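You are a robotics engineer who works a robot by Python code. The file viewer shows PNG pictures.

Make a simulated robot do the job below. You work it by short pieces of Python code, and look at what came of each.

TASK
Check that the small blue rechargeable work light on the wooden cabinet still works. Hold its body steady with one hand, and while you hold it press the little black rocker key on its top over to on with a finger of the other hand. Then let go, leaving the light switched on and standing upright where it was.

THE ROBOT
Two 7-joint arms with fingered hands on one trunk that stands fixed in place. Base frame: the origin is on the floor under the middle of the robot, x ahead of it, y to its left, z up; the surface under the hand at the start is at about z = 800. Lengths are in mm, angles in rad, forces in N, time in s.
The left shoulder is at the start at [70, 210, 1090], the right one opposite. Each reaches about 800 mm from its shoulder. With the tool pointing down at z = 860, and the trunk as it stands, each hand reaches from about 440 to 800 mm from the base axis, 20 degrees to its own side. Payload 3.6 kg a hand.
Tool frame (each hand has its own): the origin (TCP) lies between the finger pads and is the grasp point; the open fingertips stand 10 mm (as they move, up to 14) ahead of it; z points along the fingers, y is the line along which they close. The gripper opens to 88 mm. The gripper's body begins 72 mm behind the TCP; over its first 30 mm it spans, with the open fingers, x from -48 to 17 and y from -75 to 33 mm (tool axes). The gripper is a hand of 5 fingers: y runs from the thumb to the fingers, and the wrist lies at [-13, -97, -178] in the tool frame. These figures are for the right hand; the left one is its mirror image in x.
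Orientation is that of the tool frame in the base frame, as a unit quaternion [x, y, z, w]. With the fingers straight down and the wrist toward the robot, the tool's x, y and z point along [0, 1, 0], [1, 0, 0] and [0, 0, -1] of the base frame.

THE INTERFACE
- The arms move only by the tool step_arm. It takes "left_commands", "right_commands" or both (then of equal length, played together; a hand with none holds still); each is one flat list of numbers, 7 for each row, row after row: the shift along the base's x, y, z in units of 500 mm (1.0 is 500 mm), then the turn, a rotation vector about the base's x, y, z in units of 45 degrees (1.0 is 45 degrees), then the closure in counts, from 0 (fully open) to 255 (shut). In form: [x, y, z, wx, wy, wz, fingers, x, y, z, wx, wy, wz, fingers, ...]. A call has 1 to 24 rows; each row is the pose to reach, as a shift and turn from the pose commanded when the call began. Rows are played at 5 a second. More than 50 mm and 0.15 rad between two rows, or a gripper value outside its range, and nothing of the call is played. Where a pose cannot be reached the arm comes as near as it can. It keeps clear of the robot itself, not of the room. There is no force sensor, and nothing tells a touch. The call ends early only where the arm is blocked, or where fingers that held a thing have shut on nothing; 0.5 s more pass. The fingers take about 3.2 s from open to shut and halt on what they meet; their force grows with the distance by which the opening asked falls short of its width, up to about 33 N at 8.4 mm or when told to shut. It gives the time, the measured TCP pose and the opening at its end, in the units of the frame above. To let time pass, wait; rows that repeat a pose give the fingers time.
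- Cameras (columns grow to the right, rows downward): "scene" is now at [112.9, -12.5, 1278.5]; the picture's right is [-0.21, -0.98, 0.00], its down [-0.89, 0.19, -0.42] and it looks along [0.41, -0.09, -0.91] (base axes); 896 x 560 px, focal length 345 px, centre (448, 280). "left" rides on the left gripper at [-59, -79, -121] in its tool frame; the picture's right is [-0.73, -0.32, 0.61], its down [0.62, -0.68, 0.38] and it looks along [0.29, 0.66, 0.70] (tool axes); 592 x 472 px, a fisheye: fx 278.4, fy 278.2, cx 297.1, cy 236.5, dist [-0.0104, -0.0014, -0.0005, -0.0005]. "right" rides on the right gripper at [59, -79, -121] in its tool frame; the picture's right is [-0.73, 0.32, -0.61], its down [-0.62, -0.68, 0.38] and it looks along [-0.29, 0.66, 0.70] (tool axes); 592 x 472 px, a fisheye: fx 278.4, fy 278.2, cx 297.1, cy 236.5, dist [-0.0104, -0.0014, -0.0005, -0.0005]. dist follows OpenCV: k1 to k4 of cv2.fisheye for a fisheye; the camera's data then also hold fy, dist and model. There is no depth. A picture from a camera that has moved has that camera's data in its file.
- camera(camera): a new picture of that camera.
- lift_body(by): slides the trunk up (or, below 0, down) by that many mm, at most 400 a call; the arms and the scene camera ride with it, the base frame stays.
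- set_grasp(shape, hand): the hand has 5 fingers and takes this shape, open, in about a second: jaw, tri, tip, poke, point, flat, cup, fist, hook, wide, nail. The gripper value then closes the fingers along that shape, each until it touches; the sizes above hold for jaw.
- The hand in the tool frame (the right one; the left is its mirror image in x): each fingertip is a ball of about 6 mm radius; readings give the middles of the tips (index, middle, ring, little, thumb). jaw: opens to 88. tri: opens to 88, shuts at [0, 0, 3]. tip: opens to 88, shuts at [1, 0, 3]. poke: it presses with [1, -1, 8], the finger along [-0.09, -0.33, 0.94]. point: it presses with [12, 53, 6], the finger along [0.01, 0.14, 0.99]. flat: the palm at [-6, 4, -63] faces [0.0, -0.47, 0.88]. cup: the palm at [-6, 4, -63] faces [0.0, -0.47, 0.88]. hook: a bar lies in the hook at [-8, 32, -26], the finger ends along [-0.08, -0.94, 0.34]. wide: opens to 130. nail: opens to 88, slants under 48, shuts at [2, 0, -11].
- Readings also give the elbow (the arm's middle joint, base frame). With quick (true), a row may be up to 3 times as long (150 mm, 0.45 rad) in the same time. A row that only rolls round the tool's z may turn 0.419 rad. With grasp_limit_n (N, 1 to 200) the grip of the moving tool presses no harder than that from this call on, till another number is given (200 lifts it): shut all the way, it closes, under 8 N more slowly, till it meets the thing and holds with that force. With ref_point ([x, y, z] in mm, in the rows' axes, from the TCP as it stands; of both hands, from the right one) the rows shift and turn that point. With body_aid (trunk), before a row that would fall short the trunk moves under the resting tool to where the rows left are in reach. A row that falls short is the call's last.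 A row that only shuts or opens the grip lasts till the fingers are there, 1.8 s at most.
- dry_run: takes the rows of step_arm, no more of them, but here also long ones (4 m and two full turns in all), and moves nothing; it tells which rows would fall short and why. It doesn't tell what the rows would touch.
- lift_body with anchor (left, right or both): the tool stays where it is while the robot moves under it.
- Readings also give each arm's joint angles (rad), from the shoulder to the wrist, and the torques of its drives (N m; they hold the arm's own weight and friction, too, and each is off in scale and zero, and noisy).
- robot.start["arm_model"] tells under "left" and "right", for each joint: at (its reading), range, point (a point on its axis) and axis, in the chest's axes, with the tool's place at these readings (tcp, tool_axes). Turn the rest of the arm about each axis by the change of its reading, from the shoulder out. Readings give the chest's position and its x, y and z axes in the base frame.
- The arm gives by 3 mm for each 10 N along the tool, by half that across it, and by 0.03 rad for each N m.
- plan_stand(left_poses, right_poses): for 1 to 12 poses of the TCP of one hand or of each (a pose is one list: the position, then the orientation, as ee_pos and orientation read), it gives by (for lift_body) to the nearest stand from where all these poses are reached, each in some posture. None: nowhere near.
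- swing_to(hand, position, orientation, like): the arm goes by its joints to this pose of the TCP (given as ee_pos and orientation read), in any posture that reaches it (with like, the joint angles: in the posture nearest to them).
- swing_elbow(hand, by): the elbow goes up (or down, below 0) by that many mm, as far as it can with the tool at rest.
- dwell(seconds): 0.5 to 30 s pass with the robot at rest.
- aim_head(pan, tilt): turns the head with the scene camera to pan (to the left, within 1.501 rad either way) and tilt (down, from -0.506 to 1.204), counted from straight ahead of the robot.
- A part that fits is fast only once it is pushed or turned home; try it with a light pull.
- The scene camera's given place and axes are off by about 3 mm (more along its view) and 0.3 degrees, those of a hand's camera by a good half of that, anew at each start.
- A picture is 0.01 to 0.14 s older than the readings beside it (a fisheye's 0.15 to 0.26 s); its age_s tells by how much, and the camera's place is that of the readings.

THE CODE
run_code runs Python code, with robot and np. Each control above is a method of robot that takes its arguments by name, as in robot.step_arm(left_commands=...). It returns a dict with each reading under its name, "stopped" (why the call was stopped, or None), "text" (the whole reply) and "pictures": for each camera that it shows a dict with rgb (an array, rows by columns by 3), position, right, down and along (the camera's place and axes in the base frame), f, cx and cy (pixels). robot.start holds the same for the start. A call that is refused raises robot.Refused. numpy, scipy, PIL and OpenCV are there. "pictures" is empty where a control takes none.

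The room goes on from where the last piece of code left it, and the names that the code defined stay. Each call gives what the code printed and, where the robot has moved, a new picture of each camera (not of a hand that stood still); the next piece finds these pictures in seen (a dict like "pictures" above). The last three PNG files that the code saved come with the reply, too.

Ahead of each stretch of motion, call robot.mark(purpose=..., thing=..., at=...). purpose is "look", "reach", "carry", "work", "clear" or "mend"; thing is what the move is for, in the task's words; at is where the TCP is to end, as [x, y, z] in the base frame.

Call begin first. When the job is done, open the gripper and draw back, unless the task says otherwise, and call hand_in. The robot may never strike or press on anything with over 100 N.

Request:
begin()

```text
The code runs in /workdir/runs/start0.
time: 0.0
left_ee_pos: [514.5, 277.0, 1121.7]
left_orientation: [0.707, 0.707, -0.001, -0.001]
left_grip_width: 87.6
left_shape: jaw
left_fingertips: [[-4.6, 48.8, 1.9], [9.5, 50.5, 3.1], [23.0, 49.6, 0.4], [36.1, 48.2, -16.7], [0.2, -49.7, 1.3]]
left_joint angles: [-0.284, 2.316, 0.552, 1.826, 1.906, -0.998, 0.681]
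left_joint torques: [8.52, 7.21, 4.99, -3.53, -0.2, 0.41, -0.01]
left_elbow: [157.2, 428.0, 1294.0]
right_ee_pos: [545.4, -160.1, 1030.7]
right_orientation: [0.707, 0.707, -0.001, 0.0]
right_grip_width: 87.6
right_shape: jaw
right_fingertips: [[5.0, 48.7, 1.8], [-9.5, 50.3, 2.9], [-22.3, 50.6, -0.2], [-36.0, 47.1, -15.7], [-0.5, -50.1, 0.8]]
right_joint angles: [1.876, 0.822, -1.569, 1.899, 1.269, -1.412, 1.101]
right_joint torques: [11.98, -2.82, 4.76, -1.59, -0.49, 0.54, 0.02]
right_elbow: [289.4, -415.4, 1158.2]
trunk travel left (down, up): [-626.0, 314.0]
chest position: [2.4, 0.0, 1089.3]
chest axes: [[1.0, -0.0002, -0.0026], [0.0002, 1.0, -0.0002], [0.0026, 0.0002, 1.0]]
head pan, tilt: [-0.213, 1.131]
at 0 s; pictures: scene, right, left
```

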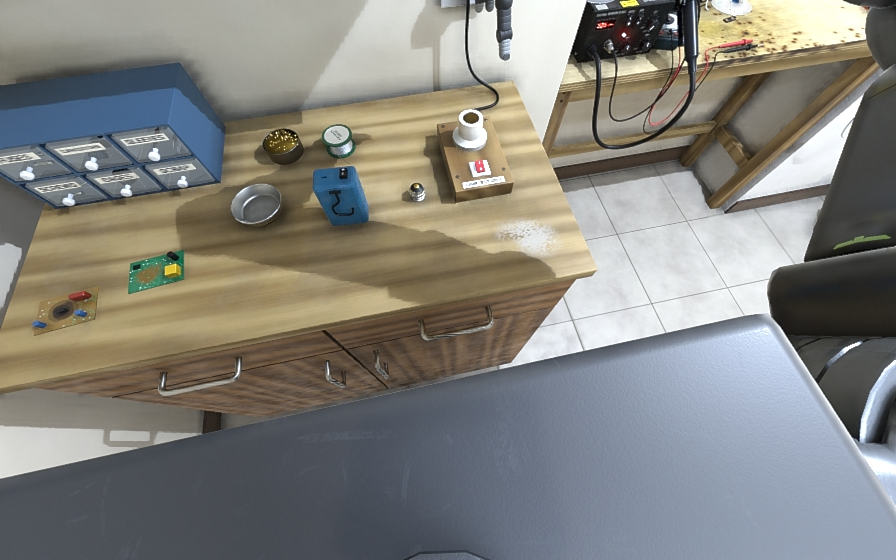

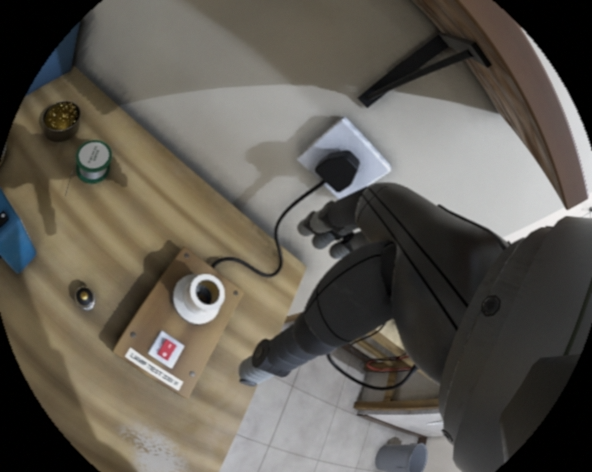

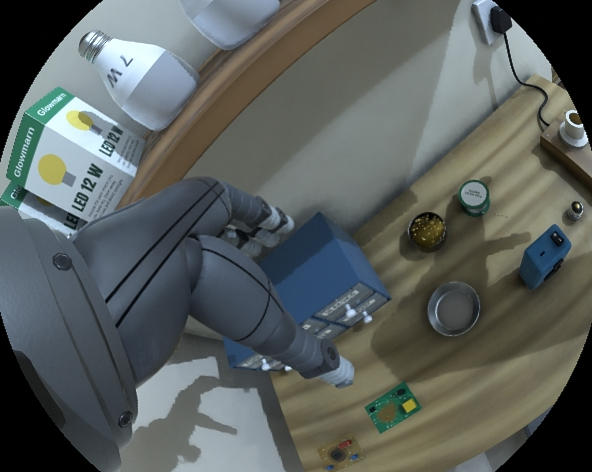

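```python
import numpy as np, cv2
from PIL import Image
S=robot.start
print(S.keys())
for k,p in S['pictures'].items():
    print(k,{a:(b if a!='rgb' else b.shape) for a,b in p.items()})
print(S['arm_model'])
def crop(p,box,scale,name):
    im=Image.fromarray(p['rgb'].astype(np.uint8)).crop(box)
    im=im.resize((im.width*scale,im.height*scale),Image.BICUBIC); im.save(name)
P0=S['pictures']
crop(P0['scene'],(295,150,395,240),10,'a.png')
crop(P0['left'],(500,210,592,300),10,'b.png')
crop(P0['right'],(0,180,100,290),8,'c.png')
```

```text
dict_keys(['stopped', 'text', 'time', 'left_ee_pos', 'left_orientation', 'left_grip_width', 'left_shape', 'left_fingertips', 'left_joint angles', 'left_joint torques', 'left_elbow', 'right_ee_pos', 'right_orientation', 'right_grip_width', 'right_shape', 'right_fingertips', 'right_joint angles', 'right_joint torques', 'right_elbow', 'trunk travel left (down, up)', 'chest position', 'chest axes', 'head pan, tilt', 'pictures', 'arm_model'])
scene {'position': array([ 112.9,  -12.5, 1278.5]), 'right': array([-2.113e-01, -9.774e-01,  8.000e-04]), 'down': array([-0.8857,  0.1911, -0.423 ]), 'along': array([ 0.4133, -0.0901, -0.9061]), 'f': 344.9, 'cx': 448.0, 'cy': 280.0, 'age_s': 0.043, 'rgb': (560, 896, 3)}
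right {'position': array([ 466.2, -101.8, 1151.2]), 'right': array([ 0.3248, -0.7239,  0.6087]), 'down': array([-0.6807, -0.6257, -0.381 ]), 'along': array([ 0.6567, -0.2906, -0.6959]), 'f': 278.4, 'cx': 297.1, 'cy': 236.5, 'fy': 278.2, 'dist': array([-0.0104, -0.0014, -0.0005, -0.0005]), 'model': 'fisheye', 'age_s': 0.172, 'rgb': (472, 592, 3)}
left {'position': array([ 435.4,  217.7, 1245. ]), 'right': array([-0.324 , -0.7248, -0.6081]), 'down': array([-0.6807,  0.6249, -0.3822]), 'along': array([ 0.657 ,  0.2901, -0.6959]), 'f': 278.4, 'cx': 297.1, 'cy': 236.5, 'fy': 278.2, 'dist': array([-0.0104, -0.0014, -0.0005, -0.0005]), 'model': 'fisheye', 'age_s': 0.228, 'rgb': (472, 592, 3)}
{'left': {'at': [-0.28484, 2.31535, 0.55135, 1.82631, 1.90538, -0.99815, 0.68103], 'range': [[-1.15192, 2.96706], [-0.40143, 2.56563], [-2.56563, 2.56563], [0.03491, 2.51327], [-2.86234, 2.86234], [-1.41372, 1.41372], [-3.00197, 3.00197]], 'point': [[67.2, 142.1, 0.4], [67.2, 210.0, 0.4], [84.6, 277.7, 60.3], [152.0, 425.2, 204.0], [243.2, 394.0, 219.9], [411.0, 289.2, 212.7], [444.3, 289.2, 168.9]], 'axis': [[0.0, -1.0, -0.0002], [0.9604, 0.0001, -0.2786], [-0.1888, -0.7352, -0.651], [0.3286, 0.5774, -0.7474], [-0.8476, 0.5293, 0.0363], [-0.5013, -0.7767, -0.3812], [-0.6052, -0.0001, 0.7961]], 'slides': [False, False, False, False, False, False, False], 'tcp': [508.6, 276.6, 35.3], 'tool_axes': [[0.0002, 1.0, 0.0003], [1.0, -0.0002, 0.0043], [0.0043, 0.0003, -1.0]]}, 'right': {'at': [1.87675, 0.82257, -1.56957, 1.89962, 1.26816, -1.41249, 1.10043], 'range': [[-1.15192, 2.96706], [-0.40143, 2.56563], [-2.56563, 2.56563], [0.03491, 2.51327], [-2.86234, 2.86234], [-1.41372, 1.41372], [-3.00197, 3.00197]], 'point': [[67.2, -142.6, 0.3], [67.2, -210.6, 0.3], [126.8, -278.0, 19.3], [286.4, -415.6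, 70.1], [352.8, -347.4, 91.4], [442.2, -173.0, 120.2], [475.5, -173.0, 76.4]], 'axis': [[0.0, -1.0, -0.0002], [0.3036, 0.0002, -0.9528], [0.6482, -0.733, 0.2064], [-0.3045, -0.0011, 0.9525], [0.4513, 0.8805, 0.1453], [0.7099, -0.4529, 0.5393], [0.605, 0.0003, -0.7962]], 'slides': [False, False, False, False, False, False, False], 'tcp': [539.8, -160.4, -57.2], 'tool_axes': [[-0.0004, 1.0, 0.0], [1.0, 0.0004, 0.0041], [0.0041, 0.0, -1.0]]}}
at 0 s; pictures: a.png, b.png, c.png
```

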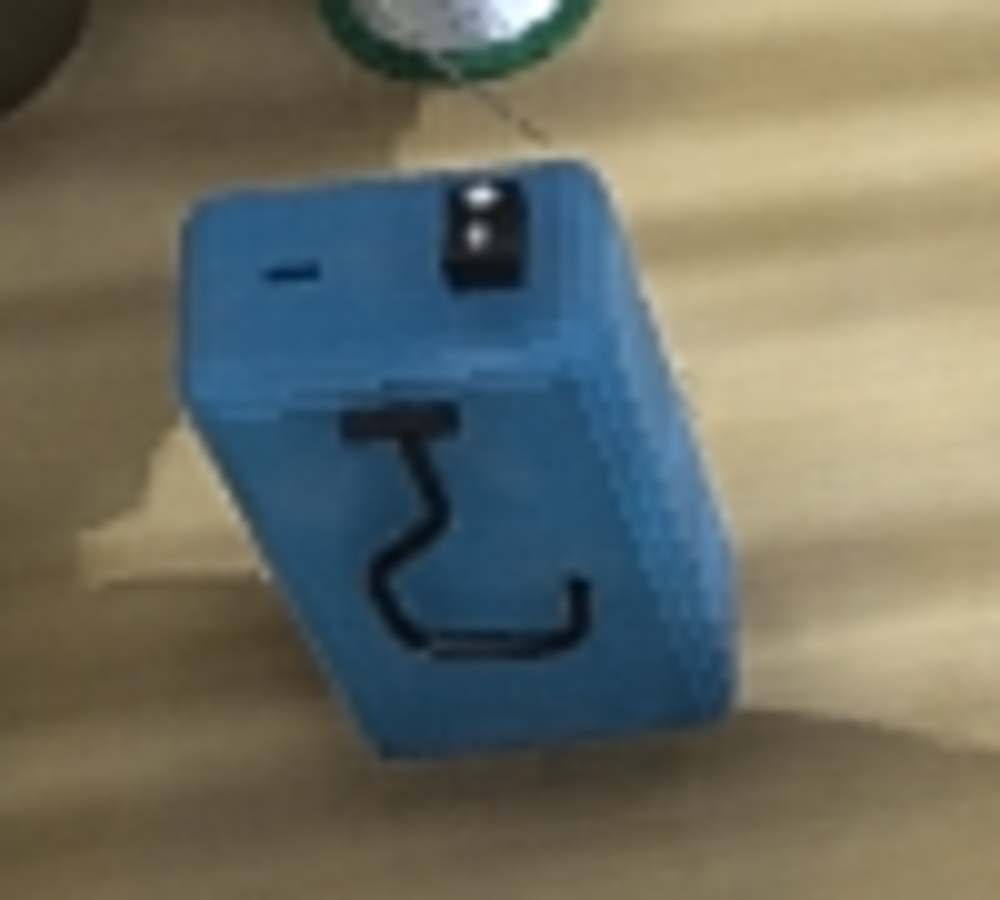

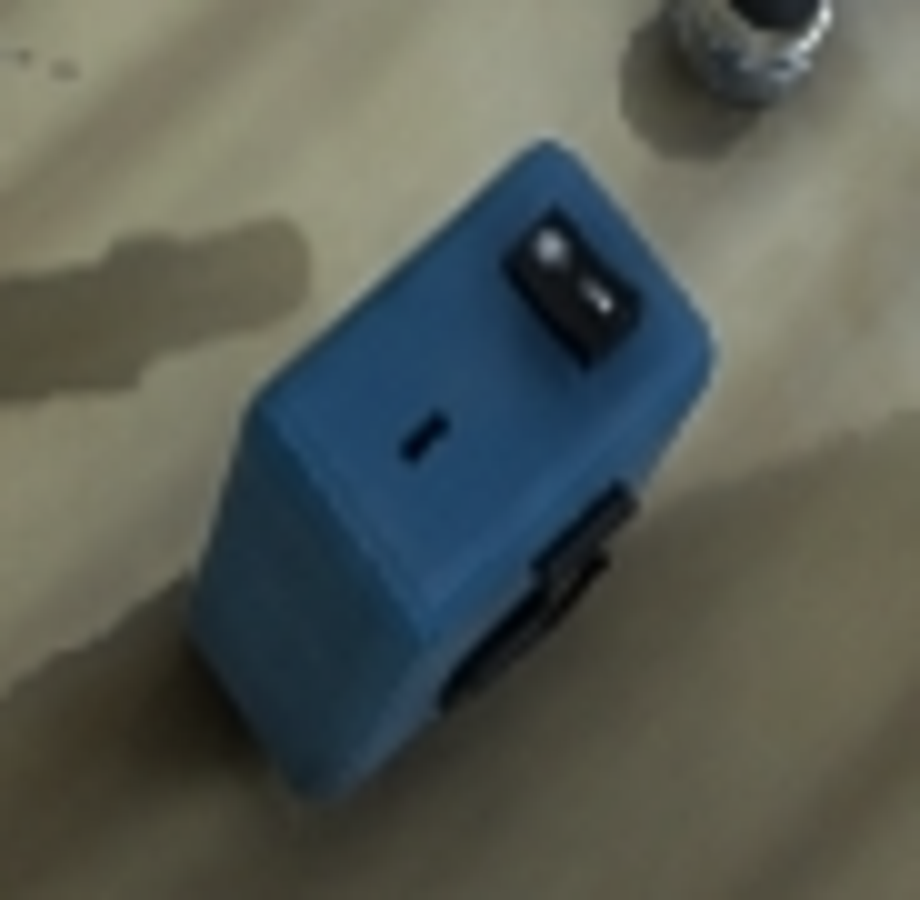

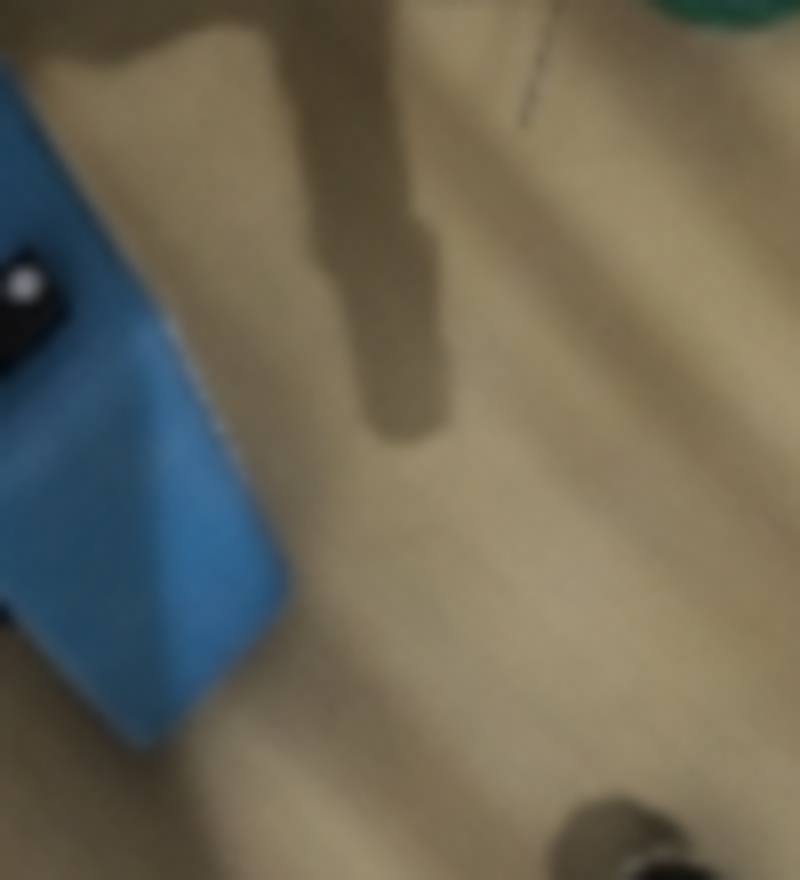

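```python
from scipy.spatial.transform import Rotation as Rot, Slerp
def ray(p,u,v):
    if p.get('model')=='fisheye':
        K=np.array([[p['f'],0,p['cx']],[0,p['fy'],p['cy']],[0,0,1.]])
        xd=(u-p['cx'])/p['f']; yd=(v-p['cy'])/p['fy']
        td=np.hypot(xd,yd); t=td; k=p['dist']
        for i in range(20):
            t=td/(1+k[0]*t**2+k[1]*t**4+k[2]*t**6+k[3]*t**8)
        d=np.array([xd/td*np.sin(t),yd/td*np.sin(t),np.cos(t)])
    else:
        d=np.array([(u-p['cx'])/p['f'],(v-p['cy'])/p['f'],1.])
    w=d[0]*p['right']+d[1]*p['down']+d[2]*p['along']
    return np.array(p['position'],float), w/np.linalg.norm(w)
def proj(p,X):
    X=np.atleast_2d(X)-p['position']
    x=X@p['right'];y=X@p['down'];z=X@p['along']
    if p.get('model')=='fisheye':
        r=np.hypot(x,y);t=np.arctan2(r,z);k=p['dist']
        td=t*(1+k[0]*t**2+k[1]*t**4+k[2]*t**6+k[3]*t**8)
        return np.c_[p['cx']+p['f']*td*x/r,p['cy']+p['fy']*td*y/r]
    return np.c_[p['cx']+p['f']*x/z,p['cy']+p['f']*y/z]
def tri(*obs):
    A=np.zeros((3,3));b=np.zeros(3);rs=[]
    for p,u,v in obs:
        o,d=ray(p,u,v);M=np.eye(3)-np.outer(d,d);A+=M;b+=M@o;rs.append((o,M))
    X=np.linalg.solve(A,b)
    return X.round(1),[round(float(np.linalg.norm(M@(X-o))),1) for o,M in rs]
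def onz(p,u,v,z):
    o,d=ray(p,u,v);return (o+d*(z-o[2])/d[2]).round(1)
s,l,r=P0['scene'],P0['left'],P0['right']
sa=lambda u,v:(s,295+u/10-.5,150+v/10-.5)
lb=lambda u,v:(l,500+u/10-.5,210+v/10-.5)
rc=lambda u,v:(r,0+u/8-.5,180+v/8-.5)
print('O',tri(sa(482,194),lb(549,244),rc(23,285)))
print('O sl',tri(sa(482,194),lb(549,244)))
print('I',tri(sa(478,236),lb(598,297)))
print('usb',tri(sa(293,271),lb(424,437)))
print('top far left',tri(sa(190,205),lb(258,405)))
print('top near left',tri(sa(190,400),lb(425,630)))
print('top far right',tri(sa(590,168),lb(548,145),rc(160,315)))
print('top near right',tri(sa(590,365),lb(712,345)))
print('bot near left',tri(sa(380,755),lb(320,800)))
print('bot near right',tri(sa(735,715),rc(145,750)))
print('bot far right',tri(sa(735,560),rc(290,590)))
print('bulb',tri((s,416,187),(l,578,209),(r,85,297)))
print('solder',tri((s,337,134),(l,474,193),(r,94,155)))
for n,(u,v) in dict(dish=(257,205),brass=(283,145),solder=(339,143),bulb=(417,194),boxNL=(456,202),boxNR=(511,192),drawerNR=(221,183),drawerFR=(225,125),edgeR=(597,270),edgeL=(0,388),farR=(514,81),pcb=(157,272)).items():
    print(n,onz(s,u,v,800))
```

```text
O (array([486.9,  59. , 901.1]), [0.4, 0.4, 0.4])
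O sl (array([487. ,  59.2, 901.3]), [0.3, 0.3])
I (array([477.3,  60. , 903.5]), [0.3, 0.3])
usb (array([482.9,  87.8, 896.4]), [0.1, 0.1])
top far left (array([501.4, 101.9, 893.8]), [0.5, 0.5])
top near left (array([465.3, 103.7, 894. ]), [0.4, 0.4])
top far right (array([498.1,  45.3, 892.3]), [0.6, 0.6, 1.1])
top near right (array([462. ,  47.8, 892.5]), [1.5, 1.5])
bot near left (array([465.7, 104.4, 804.9]), [0.2, 0.2])
bot near right (array([461.8,  46.6, 804.5]), [0.1, 0.1])
bot far right (array([496.9,  44.5, 800.8]), [1.3, 1.3])
bulb (array([498.2, -42.7, 822.6]), [1.3, 2.8, 2.3])
solder (array([640.9,  76.5, 830.4]), [0.6, 1.3, 1.1])
dish [537.6 228.1 800. ]
brass [669. 183. 800.]
solder [652.   80.1 800. ]
bulb [503.2 -42.3 800. ]
boxNL [ 472.3 -104.6  800. ]
boxNR [ 473.1 -202.8  800. ]
drawerNR [599.8 290.9 800. ]
drawerFR [746. 292. 800.]
edgeR [ 299.1 -289.8  800. ]
edgeL [301.8 557.9 800. ]
farR [ 751.9 -292.6  800. ]
pcb [439.4 377.  800. ]
at 0 s; pictures: none, as the robot has not moved
```

```python
yaw=np.radians(-3.4)
ex=np.array([np.cos(yaw),np.sin(yaw),0]);ey=np.array([-np.sin(yaw),np.cos(yaw),0]);ez=np.array([0,0,1.])
C=np.array([481.7,74.6,800.])
def onplane(p,u,v,X0,n):
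    o,d=ray(p,u,v);return o+d*((X0-o)@n)/(d@n)
for uv in [(345,425),(455,415),(410,445),(440,515),(378,580),(420,645),(560,643),(580,585)]:
    X=onplane(*sa(*uv),C-21*ex,ex);print(uv,X.round(1),round((X-C)@ey,1))
R0=Rot.from_matrix(np.array([[0,1,0],[1,0,0],[0,0,-1.]]).T)
def RL(a): return Rot.from_euler('z',yaw)*Rot.from_euler('x',-np.radians(90-a))*R0
def rows_from(p0,q0,poses):
    out=[]
    for p,R,g in poses:
        out+=list((np.array(p)-p0)/500)+list((R*q0.inv()).as_rotvec()/(np.pi/4))+[g]
    return [float(x) for x in out]
def bez(P,t):
    P=[np.array(x,float) for x in P]
    while len(P)>1: P=[(1-t)*a+t*b for a,b in zip(P[:-1],P[1:])]
    return P[0]
def path(P,q0,q1,n,g0,g1,ease=True):
    sl=Slerp([0,1],Rot.concatenate([q0,q1]));o=[]
    for i in range(1,n+1):
        t=i/n
        if ease: t=0.5*t+0.5*(3*t*t-2*t**3)
        t=min(t,1)
        o.append((bez(P,t),sl(t),g0+(g1-g0)*t))
    return o
pL=np.array(S['left_ee_pos']);qL=Rot.from_quat(S['left_orientation'])
pR=np.array(S['right_ee_pos']);qR=Rot.from_quat(S['right_orientation'])
for a in (25,30,35,45):
    R=RL(a);G=C+6*ey+55*ez;zt=R.apply([0,0,1])
    pre=G-75*zt
    ps=path([pL,pre-60*zt+[0,0,30],pre],qL,R,12,0,0)+path([pre,G],R,R,4,0,0)
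    d=robot.dry_run(left_commands=rows_from(pL,qL,ps));print(a,pre.round(),d['text'])
for yw in (30,45,60):
  for tilt in (0,15):
    R=Rot.from_euler('z',np.radians(yw))*Rot.from_euler('y',-np.radians(tilt))*R0
    K=np.array([477,60,903.])-R.apply([1,-1,8])
    ps=path([pR,K+[0,0,100],K+[0,0,30]],qR,R,12,0,0)+path([K+[0,0,30],K-[0,0,6]],R,R,3,0,0)
    d=robot.dry_run(right_commands=rows_from(pR,qR,ps));print(yw,tilt,R.apply([-.09,-.33,.94]).round(2),d['text'])
```

```text
(345, 425) [461.3  84.5 888. ] 8.7
(455, 415) [460.3  69.3 887.3] -6.6
(410, 445) [460.8  77.1 882.2] 1.3
(440, 515) [460.8  77.3 866.3] 1.5
(378, 580) [461.6  90.3 853.3] 14.5
(420, 645) [461.5  88.9 836.6] 13.0
(560, 643) [460.3  68.3 832.7] -7.6
(580, 585) [459.9  61.8 846.3] -14.1
25 [486. 148. 887.] left hand would fall short: row 10, 11, 12, 13, 14, 15, 16 (row 10: joint 1 at its end (1 is at the shoulder); short by 5.0 mm and 0.035 rad; another posture of the arm reaches the last pose; with body_aid the robot looks for a place from which the rows are in reach)
left fingertips at the last pose, as now bent (base frame): [[529.0, 74.0, 860.0], [531.0, 79.0, 847.0], [531.0, 87.0, 835.0], [530.0, 107.0, 830.0], [431.0, 82.0, 856.0]]
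30 [486. 145. 892.] left hand would fall short: row 11, 12, 13, 14, 15, 16 (row 11: joint 1 at its end (1 is at the shoulder); short by 5.0 mm and 0.035 rad; another posture of the arm reaches the last pose; with body_aid the robot looks for a place from which the rows are in reach)
left fingertips at the last pose, as now bent (base frame): [[529.0, 73.0, 860.0], [531.0, 80.0, 847.0], [531.0, 89.0, 836.0], [531.0, 110.0, 833.0], [431.0, 82.0, 856.0]]
35 [486. 142. 898.] every row is in reach
left fingertips at the last pose, as now bent (base frame): [[529.0, 73.0, 859.0], [531.0, 80.0, 847.0], [532.0, 91.0, 837.0], [531.0, 111.0, 836.0], [431.0, 83.0, 856.0]]
45 [485. 134. 908.] every row is in reach
left fingertips at the last pose, as now bent (base frame): [[529.0, 73.0, 858.0], [531.0, 82.0, 848.0], [532.0, 94.0, 840.0], [531.0, 114.0, 842.0], [431.0, 83.0, 855.0]]
30 0 [-0.24 -0.24 -0.94] every row is in reach
right fingertips at the last pose, as now bent (base frame): [[517.0, 88.0, 903.0], [525.0, 77.0, 902.0], [532.0, 65.0, 905.0], [537.0, 52.0, 921.0], [434.0, 35.0, 904.0]]
30 15 [-0.02 -0.12 -0.99] every row is in reach
right fingertips at the last pose, as now bent (base frame): [[514.0, 87.0, 915.0], [522.0, 75.0, 915.0], [528.0, 63.0, 918.0], [530.0, 49.0, 933.0], [434.0, 35.0, 891.0]]
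45 0 [-0.17 -0.3  -0.94] every row is in reach
right fingertips at the last pose, as now bent (base frame): [[508.0, 98.0, 903.0], [519.0, 89.0, 902.0], [529.0, 79.0, 905.0], [536.0, 68.0, 921.0], [442.0, 25.0, 904.0]]
45 15 [ 0.01 -0.12 -0.99] every row is in reach
right fingertips at the last pose, as now bent (base frame): [[506.0, 96.0, 915.0], [517.0, 87.0, 915.0], [526.0, 76.0, 918.0], [531.0, 63.0, 933.0], [442.0, 25.0, 891.0]]
60 0 [-0.09 -0.33 -0.94] every row is in reach
right fingertips at the last pose, as now bent (base frame): [[497.0, 105.0, 903.0], [510.0, 99.0, 902.0], [522.0, 92.0, 905.0], [532.0, 84.0, 921.0], [452.0, 17.0, 904.0]]
60 15 [ 0.04 -0.11 -0.99] every row is in reach
right fingertips at the last pose, as now bent (base frame): [[495.0, 102.0, 915.0], [508.0, 96.0, 915.0], [520.0, 89.0, 918.0], [528.0, 77.0, 933.0], [452.0, 17.0, 891.0]]
at 0 s; pictures: scene
```

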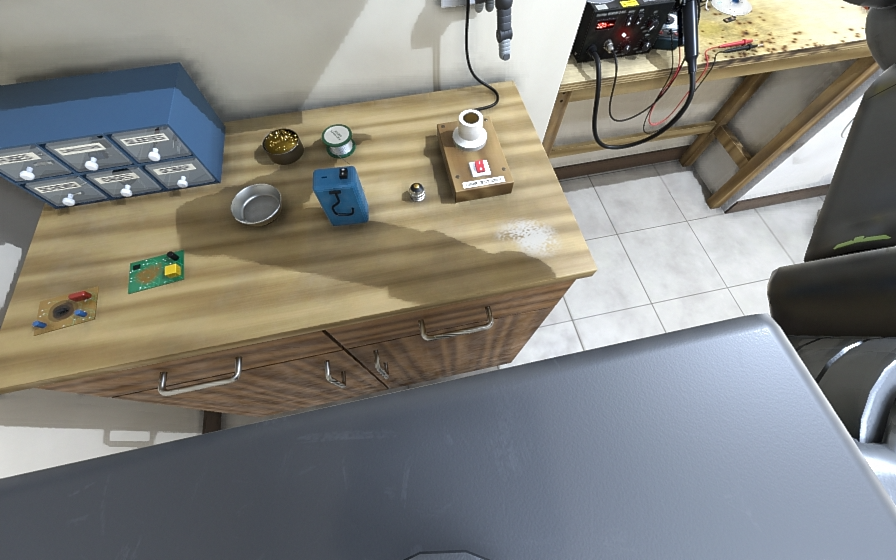

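```python
from scipy.optimize import least_squares
AM=S['arm_model']
CH=np.array(S['chest position']);CA=np.array(S['chest axes']).T
def fk(h,q):
    m=AM[h];R=np.eye(3);t=np.zeros(3);pts=[]
    for i in range(7):
        p=np.array(m['point'][i]);a=np.array(m['axis'][i]);a=a/np.linalg.norm(a)
        pts.append(CH+CA@(R@p+t))
        Ri=Rot.from_rotvec(a*(q[i]-m['at'][i])).as_matrix()
        t=t+R@(p-Ri@p);R=R@Ri
    return CH+CA@(R@np.array(m['tcp'])+t),Rot.from_matrix(CA@R@np.array(m['tool_axes']).T),pts
def ik(h,p,R,q0):
    rg=np.array(AM[h]['range'])
    def f(q):
        x,Q,_=fk(h,q);return np.r_[(x-p),200*(Q*R.inv()).as_rotvec()]
    o=least_squares(f,np.clip(q0,rg[:,0]+1e-3,rg[:,1]-1e-3),bounds=(rg[:,0],rg[:,1]),max_nfev=60)
    return o.x,np.linalg.norm(o.fun)
rng=np.random.default_rng(0)
rg=np.array(AM['left']['range'])
G=C+6*ey+55*ez
res=[]
for i in range(50):
    q,e=ik('left',G,RL(35),rng.uniform(rg[:,0],rg[:,1]))
    if e<1: res.append(q)
res.sort(key=lambda q:q[0])
for q in res: print(q.round(2),fk('left',q)[2][3].round(),fk('left',q)[2][5].round())
print(d.keys())
print('dish',tri((s,256,204),(l,454,308)))
print('drawers top near right',tri((s,171,125),(l,388,296)))
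print('drawers top far right',tri((s,178,64),(l,320,212)))
```

```text
[-1.14  2.4   0.48  2.07 -0.97 -0.42 -2.47] [ 294.  408. 1164.] [394. 239. 947.]
[-1.06  2.56  0.31  2.07  2.09  0.58  0.88] [ 311.  371. 1194.] [394. 239. 947.]
[ 0.16  0.17 -0.01  2.07  0.9  -1.33  0.56] [145. 261. 795.] [395. 239. 947.]
[ 0.28  0.69 -0.42  2.07  1.06 -0.86  0.91] [163. 397. 863.] [394. 239. 947.]
[ 0.4   0.84 -0.62  2.07  1.06 -0.71  1.03] [176. 427. 899.] [394. 239. 947.]
[ 0.43  0.87 -0.66  2.07  1.06 -0.67  1.06] [179. 433. 907.] [394. 239. 947.]
[ 0.59  0.97 -0.88  2.07  1.04 -0.55  1.19] [192. 450. 941.] [394. 239. 947.]
[ 0.72  1.02 -1.05  2.07 -2.14  0.47 -1.86] [201. 458. 963.] [394. 239. 947.]
[ 0.86  1.05 -1.22  2.07  0.95 -0.4   1.39] [210. 463. 983.] [394. 239. 947.]
[ 0.98  1.07 -1.36  2.06 -2.23  0.35 -1.67] [216. 465. 998.] [395. 240. 946.]
[ 1.04  1.07 -1.43  2.07  0.85 -0.33  1.55] [ 219.  466. 1006.] [394. 239. 947.]
[ 1.04  1.07 -1.43  2.07 -2.29  0.33 -1.59] [ 219.  466. 1006.] [394. 239. 947.]
[ 1.09  1.08 -1.49  2.07  0.81 -0.31  1.61] [ 222.  466. 1012.] [394. 239. 947.]
[ 1.35  1.07 -1.8   2.07  0.51 -0.23  1.99] [ 237.  465. 1045.] [394. 239. 947.]
[ 1.45  1.05 -1.92  2.07  0.32 -0.21  2.22] [ 243.  463. 1058.] [394. 239. 947.]
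[ 1.59  1.02 -2.09  2.07 -0.03 -0.2   2.62] [ 252.  458. 1078.] [394. 239. 947.]
[ 1.68  0.99 -2.21  2.07 -0.31 -0.21  2.94] [ 259.  453. 1093.] [394. 239. 947.]
[ 1.68  0.99 -2.21  2.07  2.83  0.21 -0.2 ] [ 259.  453. 1094.] [394. 239. 947.]
[ 1.79  0.94 -2.35  2.07  2.55  0.24  0.13] [ 268.  445. 1112.] [394. 239. 947.]
[ 1.79  0.93 -2.35  2.07 -0.6  -0.25 -3.  ] [ 269.  444. 1113.] [394. 239. 947.]
dict_keys(['stopped', 'text', 'every row is in reach', 'right fingertips at the last pose, as now bent (base frame)', 'pictures'])
dish (array([520.7, 218.8, 821.7]), [0.0, 0.0])
drawers top near right (array([553.1, 266.7, 954.5]), [5.1, 5.1])
drawers top far right (array([751. , 298.8, 918.1]), [1.3, 1.3])
at 0 s; pictures: none, as the robot has not moved
```

```python
A=37
RLg=RL(A);zt=RLg.apply([0,0,1])
G=C+12*ey+69*ez
pre=G-55*zt
ps=path([pL,pre-70*zt+[0,0,20],pre],qL,RLg,11,0,0)
d=robot.dry_run(left_commands=rows_from(pL,qL,ps+path([pre,G],RLg,RLg,3,0,0)));print(d['text'])
if 'every row' in d['text']:
    robot.mark(purpose='reach',thing='body of the blue work light',at=[float(x) for x in G])
    o=robot.step_arm(left_commands=rows_from(pL,qL,ps));print(o['text']);print(pre,RLg.as_quat())
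```

```text
every row is in reach
left fingertips at the last pose, as now bent (base frame): [[530.0, 79.0, 873.0], [531.0, 87.0, 861.0], [532.0, 97.0, 852.0], [531.0, 118.0, 851.0], [431.0, 89.0, 869.0]]
time: 3.5
left_ee_pos: [485.2, 131.1, 903.8]
left_orientation: [0.651, 0.616, -0.322, 0.307]
left_grip_width: 87.6
left_shape: jaw
left_fingertips: [[-4.6, 48.8, 1.9], [9.5, 50.5, 3.1], [23.0, 49.6, 0.4], [36.1, 48.2, -16.7], [0.2, -49.7, 1.3]]
left_joint angles: [-1.154, 2.016, 0.764, 2.121, 0.572, -0.082, 2.101]
left_joint torques: [9.77, 4.03, 5.59, 0.5, 0.02, 0.32, -0.03]
left_elbow: [217.4, 478.8, 1134.9]
right_ee_pos: [545.4, -159.9, 1030.5]
right_orientation: [0.707, 0.707, -0.001, 0.0]
right_grip_width: 87.6
right_shape: jaw
right_fingertips: [[5.0, 48.7, 1.8], [-9.5, 50.3, 2.9], [-22.3, 50.6, -0.2], [-36.0, 47.1, -15.7], [-0.5, -50.1, 0.8]]
right_joint angles: [1.878, 0.822, -1.569, 1.899, 1.269, -1.414, 1.1]
right_joint torques: [11.89, -3.15, 4.96, -1.67, -0.47, 0.55, 0.03]
right_elbow: [289.4, -415.4, 1158.2]
left joints allow a turn about the tool's z of: [0.0, -0.698]
trunk travel left (down, up): [-626.0, 314.0]
chest position: [2.5, 0.1, 1088.8]
chest axes: [[1.0, 0.0, -0.0027], [0.0, 1.0, -0.0003], [0.0027, 0.0003, 1.0]]
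head pan, tilt: [-0.213, 1.131]
[485.01670616 130.42651551 902.09982627] [ 0.65130885  0.61376241 -0.32473061  0.30601065]
at 3 s; pictures: scene, left
```

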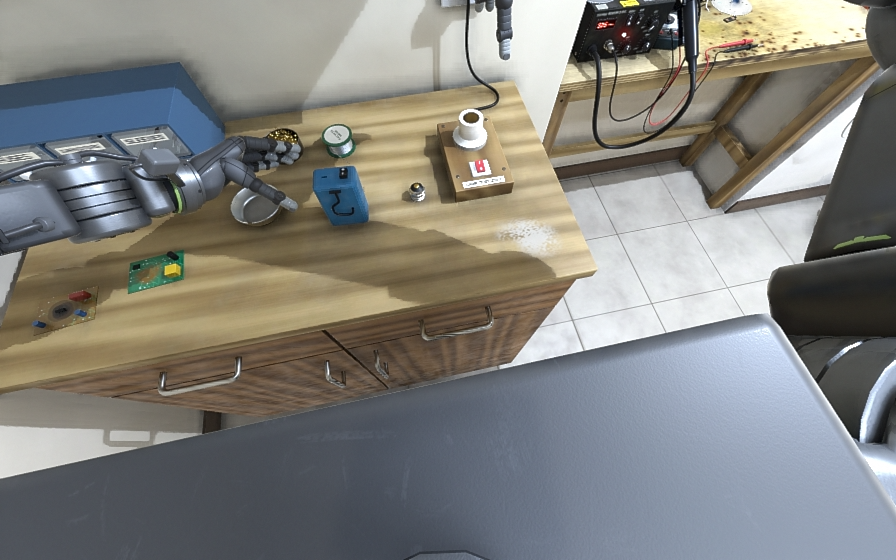

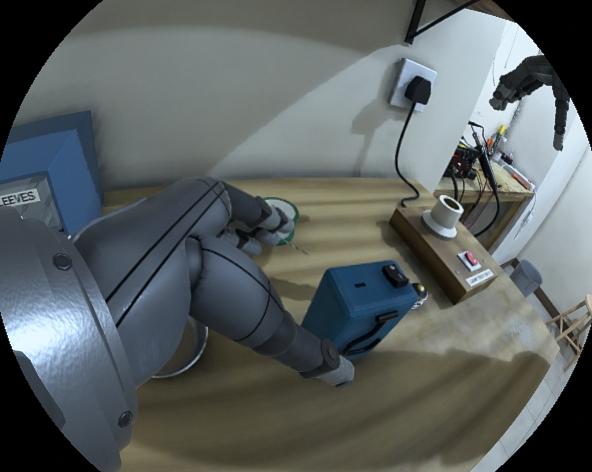

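```python
from PIL import ImageDraw
P1=dict(seen);l1=P1['left'];s1=P1['scene']
def overlay(p,box,sc,name,segs=(),pts=()):
    im=Image.fromarray(p['rgb'].astype(np.uint8)).crop(box);im=im.resize((im.width*sc,im.height*sc),Image.BICUBIC)
    dr=ImageDraw.Draw(im)
    f=lambda X:((proj(p,X)+.5-np.array(box[:2]))*sc)
    for a,b in segs:
        dr.line([tuple(x) for x in f(np.linspace(a,b,12))],fill=(255,255,0),width=1)
    for X in pts:
        u,v=f(np.array(X,float))[0];dr.ellipse([u-3,v-3,u+3,v+3],outline=(255,0,0))
    im.save(name)
def boxsegs(C,hx,hy,h):
    c=[C+sx*hx*ex+sy*hy*ey for sx,sy in [(1,1),(1,-1),(-1,-1),(-1,1)]]
    return [(c[i],c[(i+1)%4]) for i in range(4)]+[(c[i]+h*ez,c[(i+1)%4]+h*ez) for i in range(4)]+[(x,x+h*ez) for x in c]
pts=[[486.9,59,901.1],[477.3,60,903.5],[482.9,87.8,896.4]]
overlay(l1,(290,245,430,375),7,'a.png',boxsegs(C,19,30,96),pts)
crop(l1,(370,252,420,297),18,'b.png')
overlay(s,(295,150,395,240),9,'c.png',boxsegs(C,19,30,96),pts)
```

```text
at 3 s; pictures: a.png, b.png, c.png
```

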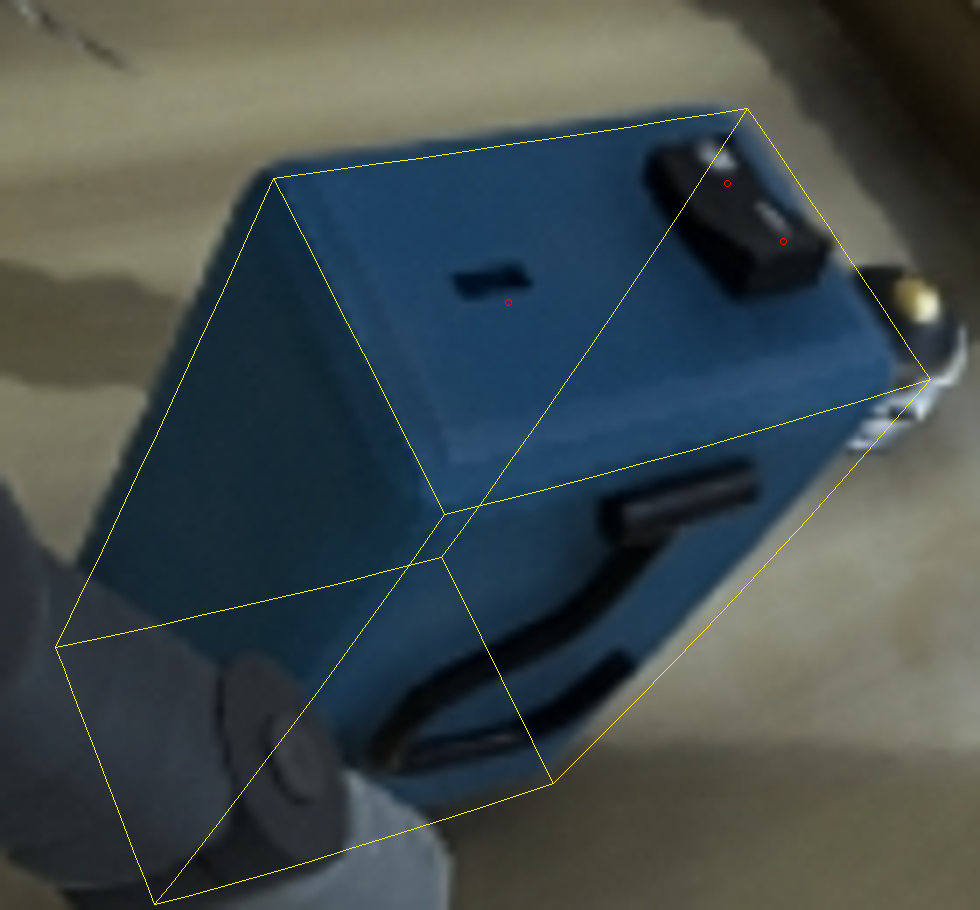

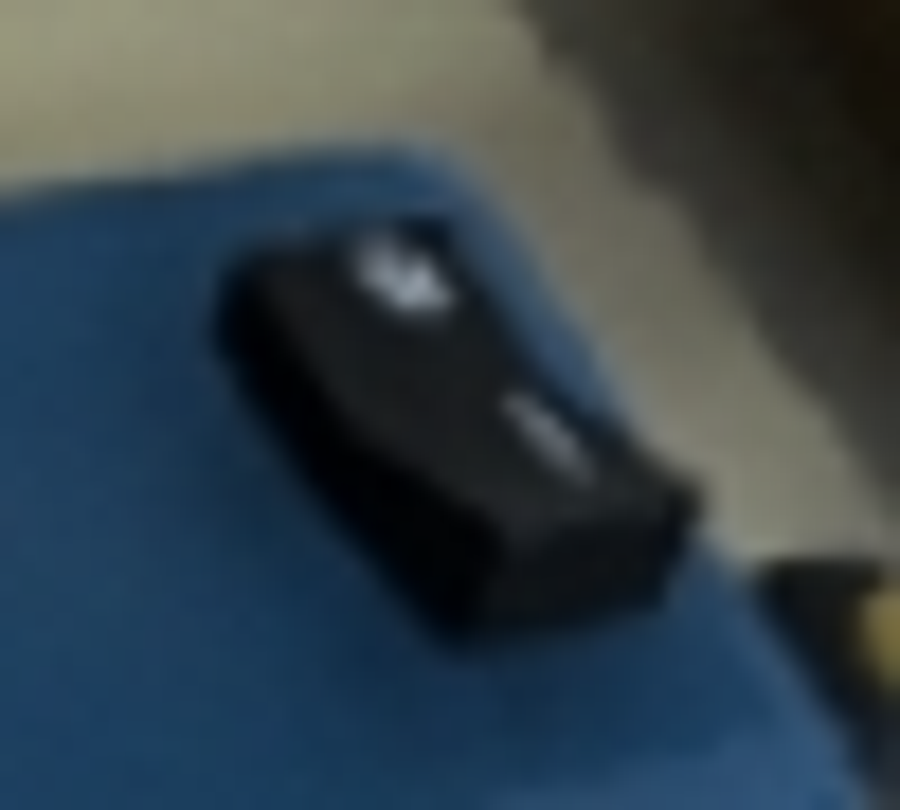

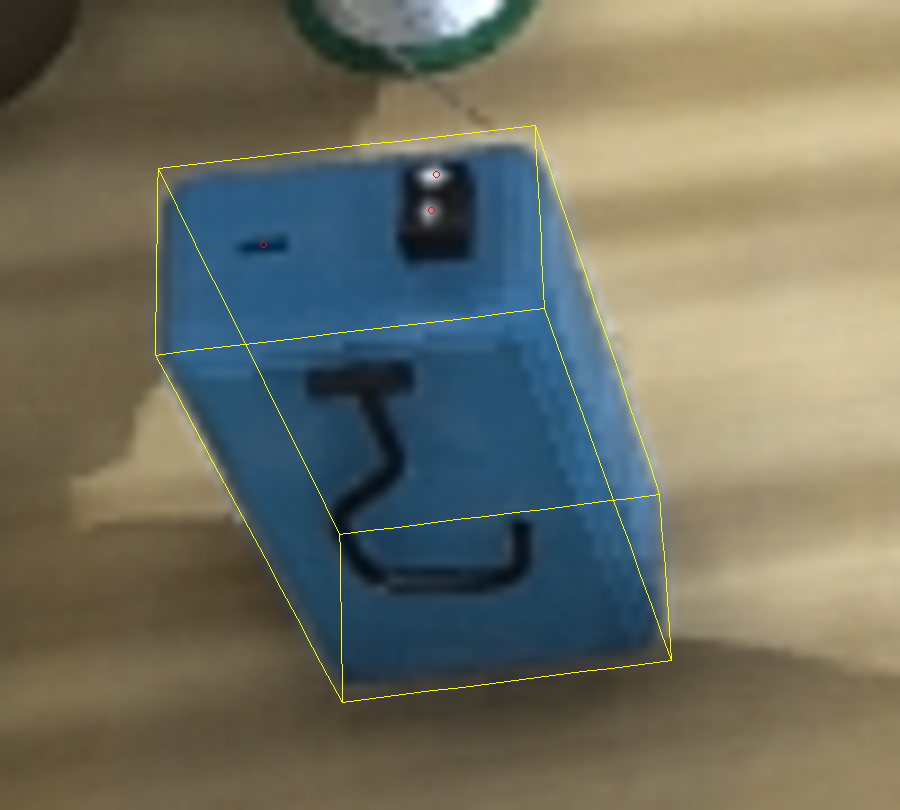

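```python
l1b=robot.camera(camera='left')['pictures']['left']
print(l1['position'],l1b['position'],l1['along'],l1b['along'])
g=lambda p:cv2.cvtColor(p['rgb'].astype(np.uint8),cv2.COLOR_RGB2GRAY).astype(np.float32)[240:330,310:430]
print(cv2.phaseCorrelate(g(l1),g(l1b)))
la=lambda u,v:(l1,290+u/7-.5,245+v/7-.5)
for off in (0,.5):
    f=lambda t:(t[0],t[1]+off,t[2]+off)
    print('O',tri(*map(f,[sa(482,194),lb(549,244),rc(23,285),la(716,157)])))
    print('O hands',tri(*map(f,[lb(549,244),rc(23,285),la(716,157)])))
    print('O left',tri(*map(f,[lb(549,244),la(716,157)])))
    print('I',tri(*map(f,[sa(478,236),lb(598,297),la(772,218)])))
    print('usb',tri(*map(f,[sa(293,271),lb(424,437),la(492,281)])))
    print('usb left',tri(*map(f,[lb(424,437),la(492,281)])))
    print('hinge',tri(*map(f,[sa(400,420),lb(585,538),la(682,497)])))
# rectified top view
def topview(p,z,c,half=45,sc=10):
    n=2*half*sc;i,j=np.mgrid[0:n,0:n]
    X=np.c_[(c[0]+half-i/sc).ravel(),(c[1]+half-j/sc).ravel(),np.full(n*n,z)]
    uv=proj(p,X).astype(np.float32)
    im=cv2.remap(p['rgb'].astype(np.uint8),uv[:,0].reshape(n,n),uv[:,1].reshape(n,n),cv2.INTER_CUBIC)
    im=(255*(im/255.)**.7).astype(np.uint8)
    for k in range(0,n,10*sc):
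        im[k,::4]=255;im[::4,k]=255
    return im
Image.fromarray(topview(l1b,896,(485,75))).save('a.png')
Image.fromarray(topview(l,896,(485,75))).save('b.png')
def tips(o,h):
    return np.array(o[h+'_ee_pos'])+Rot.from_quat(o[h+'_orientation']).apply(o[h+'_fingertips'])
overlay(l1b,(220,180,430,400),4,'c.png',(),tips(o,'left'))
```

```text
[ 409.6  195.1 1025.4] [ 409.6  195.1 1025.4] [ 0.6369 -0.4155 -0.6493] [ 0.6369 -0.4155 -0.6493]
((-0.03202419493995734, 0.0006483048366732191), 1.0033745866351658)
O (array([487.6,  59.2, 901.5]), [0.8, 0.4, 1.2, 2.2])
O hands (array([487.7,  59.1, 901.8]), [0.6, 1.4, 1.9])
O left (array([487.4,  61.1, 904.6]), [1.0, 1.0])
I (array([478.2,  60.1, 903.7]), [1.0, 0.8, 1.7])
usb (array([483.9,  88.1, 896.4]), [0.7, 1.1, 1.6])
usb left (array([483.1,  89.9, 899.7]), [1.1, 1.1])
hinge (array([459.9,  76.8, 889.3]), [0.5, 1.0, 1.4])
O (array([487.2,  58.7, 900.9]), [0.9, 0.9, 0.8, 2.3])
O hands (array([487.4,  58.6, 901.3]), [1.2, 1.0, 2.0])
O left (array([486.5,  61.4, 905. ]), [1.1, 1.1])
I (array([477.5,  59.8, 903.3]), [1.1, 1.0, 2.0])
usb (array([483.3,  87.7, 896. ]), [0.8, 1.3, 1.9])
usb left (array([482.2,  90.2, 900.3]), [1.2, 1.2])
hinge (array([459.3,  76.4, 888.9]), [0.5, 1.3, 1.7])
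at 3 s; pictures: a.png, b.png, c.png
```

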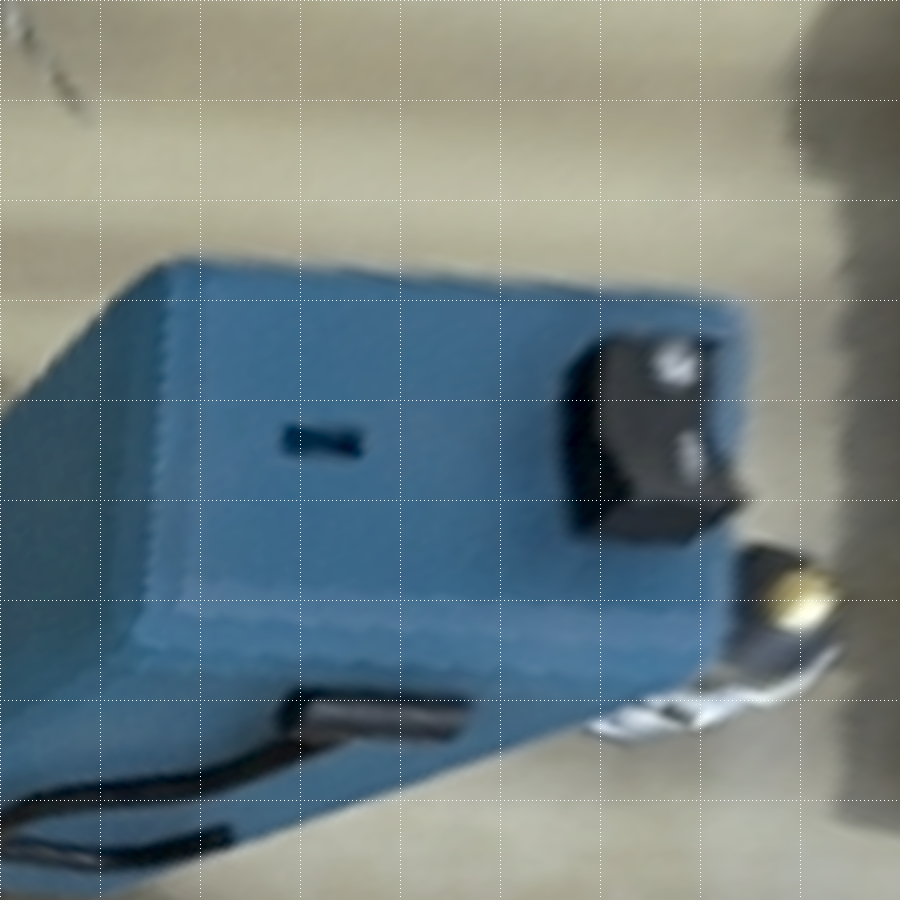

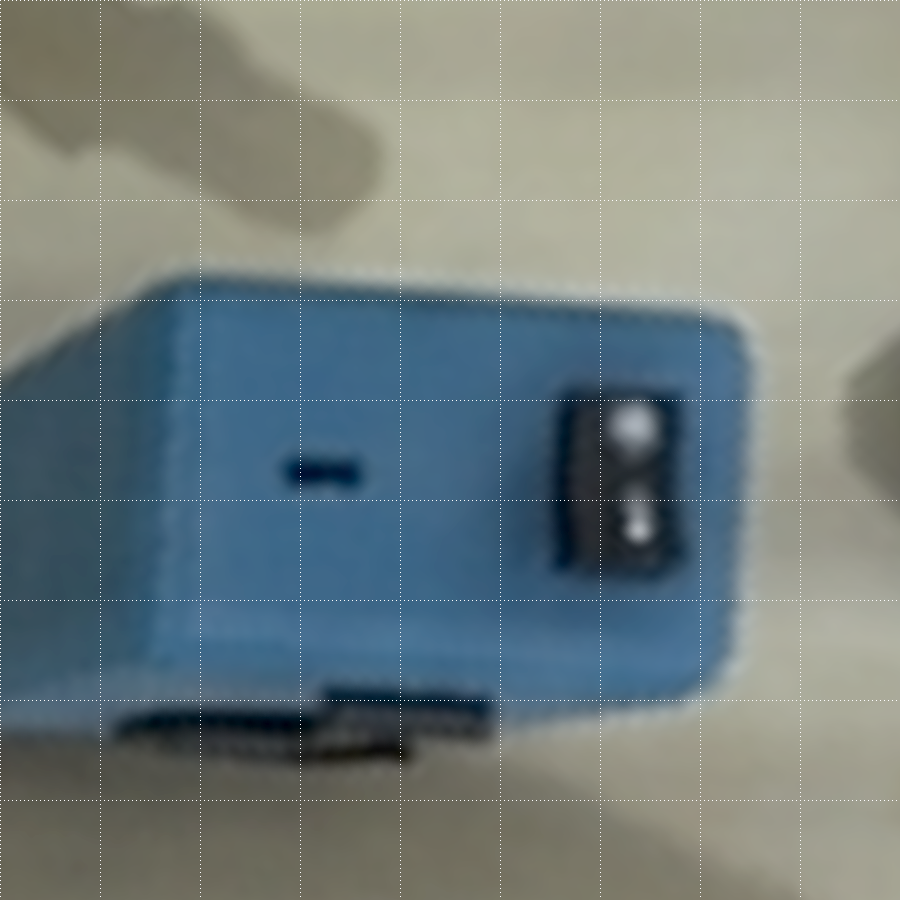

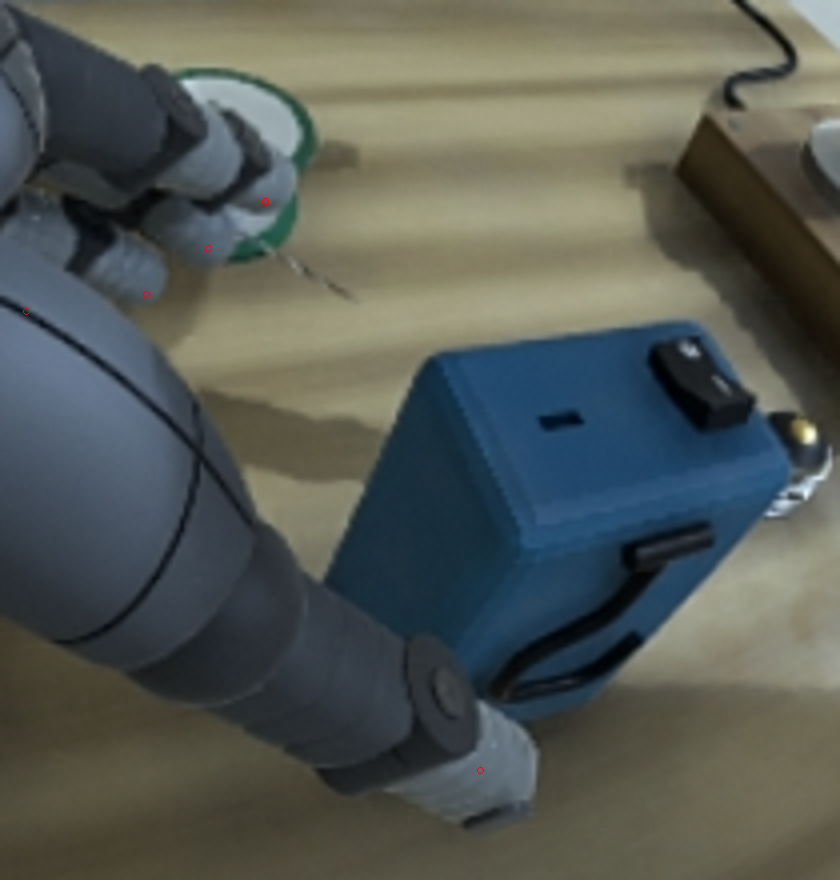

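```python
C=np.array([482.6,75.2,800.])
G=C+11.5*ey+68*ez
robot.mark(purpose='reach',thing='body of the blue work light',at=[float(x) for x in G])
ps=path([pre,G],RLg,RLg,5,0,70)+[(G,RLg,255)]
o=robot.step_arm(left_commands=rows_from(pre,RLg,ps),grasp_limit_n=7);print(o['text']);print(G);print(tips(o,'left').round(1))
```

```text
time: 4.6
left_ee_pos: [481.6, 108.0, 888.0]
left_orientation: [0.651, 0.617, -0.323, 0.302]
left_grip_width: 78.5
left_shape: jaw
left_fingertips: [[-4.8, 42.5, 3.3], [9.1, 43.4, 3.9], [23.1, 43.8, 0.2], [36.2, 43.6, -13.5], [-0.2, -41.6, 3.4]]
left_joint angles: [-1.154, 2.128, 0.693, 2.128, -0.309, -0.157, 3.019]
left_joint torques: [9.58, 3.61, 5.71, -0.01, -0.02, -0.31, -0.07]
left_elbow: [242.3, 461.3, 1146.8]
left hand out of reach, approached as far as the arm can: row 3 (row 3: joint 1, 7 at its end (1 is at the shoulder); short by 9.0 mm and 0.017 rad)
right_ee_pos: [545.3, -159.9, 1030.6]
right_orientation: [0.707, 0.707, -0.001, 0.0]
right_grip_width: 87.6
right_shape: jaw
right_fingertips: [[5.0, 48.7, 1.8], [-9.5, 50.3, 2.9], [-22.3, 50.6, -0.2], [-36.0, 47.1, -15.7], [-0.5, -50.1, 0.8]]
right_joint angles: [1.874, 0.824, -1.571, 1.901, 1.267, -1.412, 1.101]
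right_joint torques: [11.82, -2.97, 4.93, -1.87, -0.48, 0.54, 0.02]
right_elbow: [289.0, -416.6, 1161.2]
left joints allow a turn about the tool's z of: [0.0, -0.698]
trunk travel left (down, up): [-626.0, 314.0]
chest position: [2.4, -0.4, 1091.2]
chest axes: [[1.0, 0.0, -0.0027], [0.0, 1.0, -0.0003], [0.0027, 0.0003, 1.0]]
head pan, tilt: [-0.213, 1.131]
[483.2820233   86.67975802 868.        ]
[[523.7 100.1 889.6]
 [525.  108.  878.2]
 [526.  119.4 869.3]
 [526.9 138.3 867.3]
 [439.9 107.5 886.3]]
at 5 s; pictures: scene, left
```

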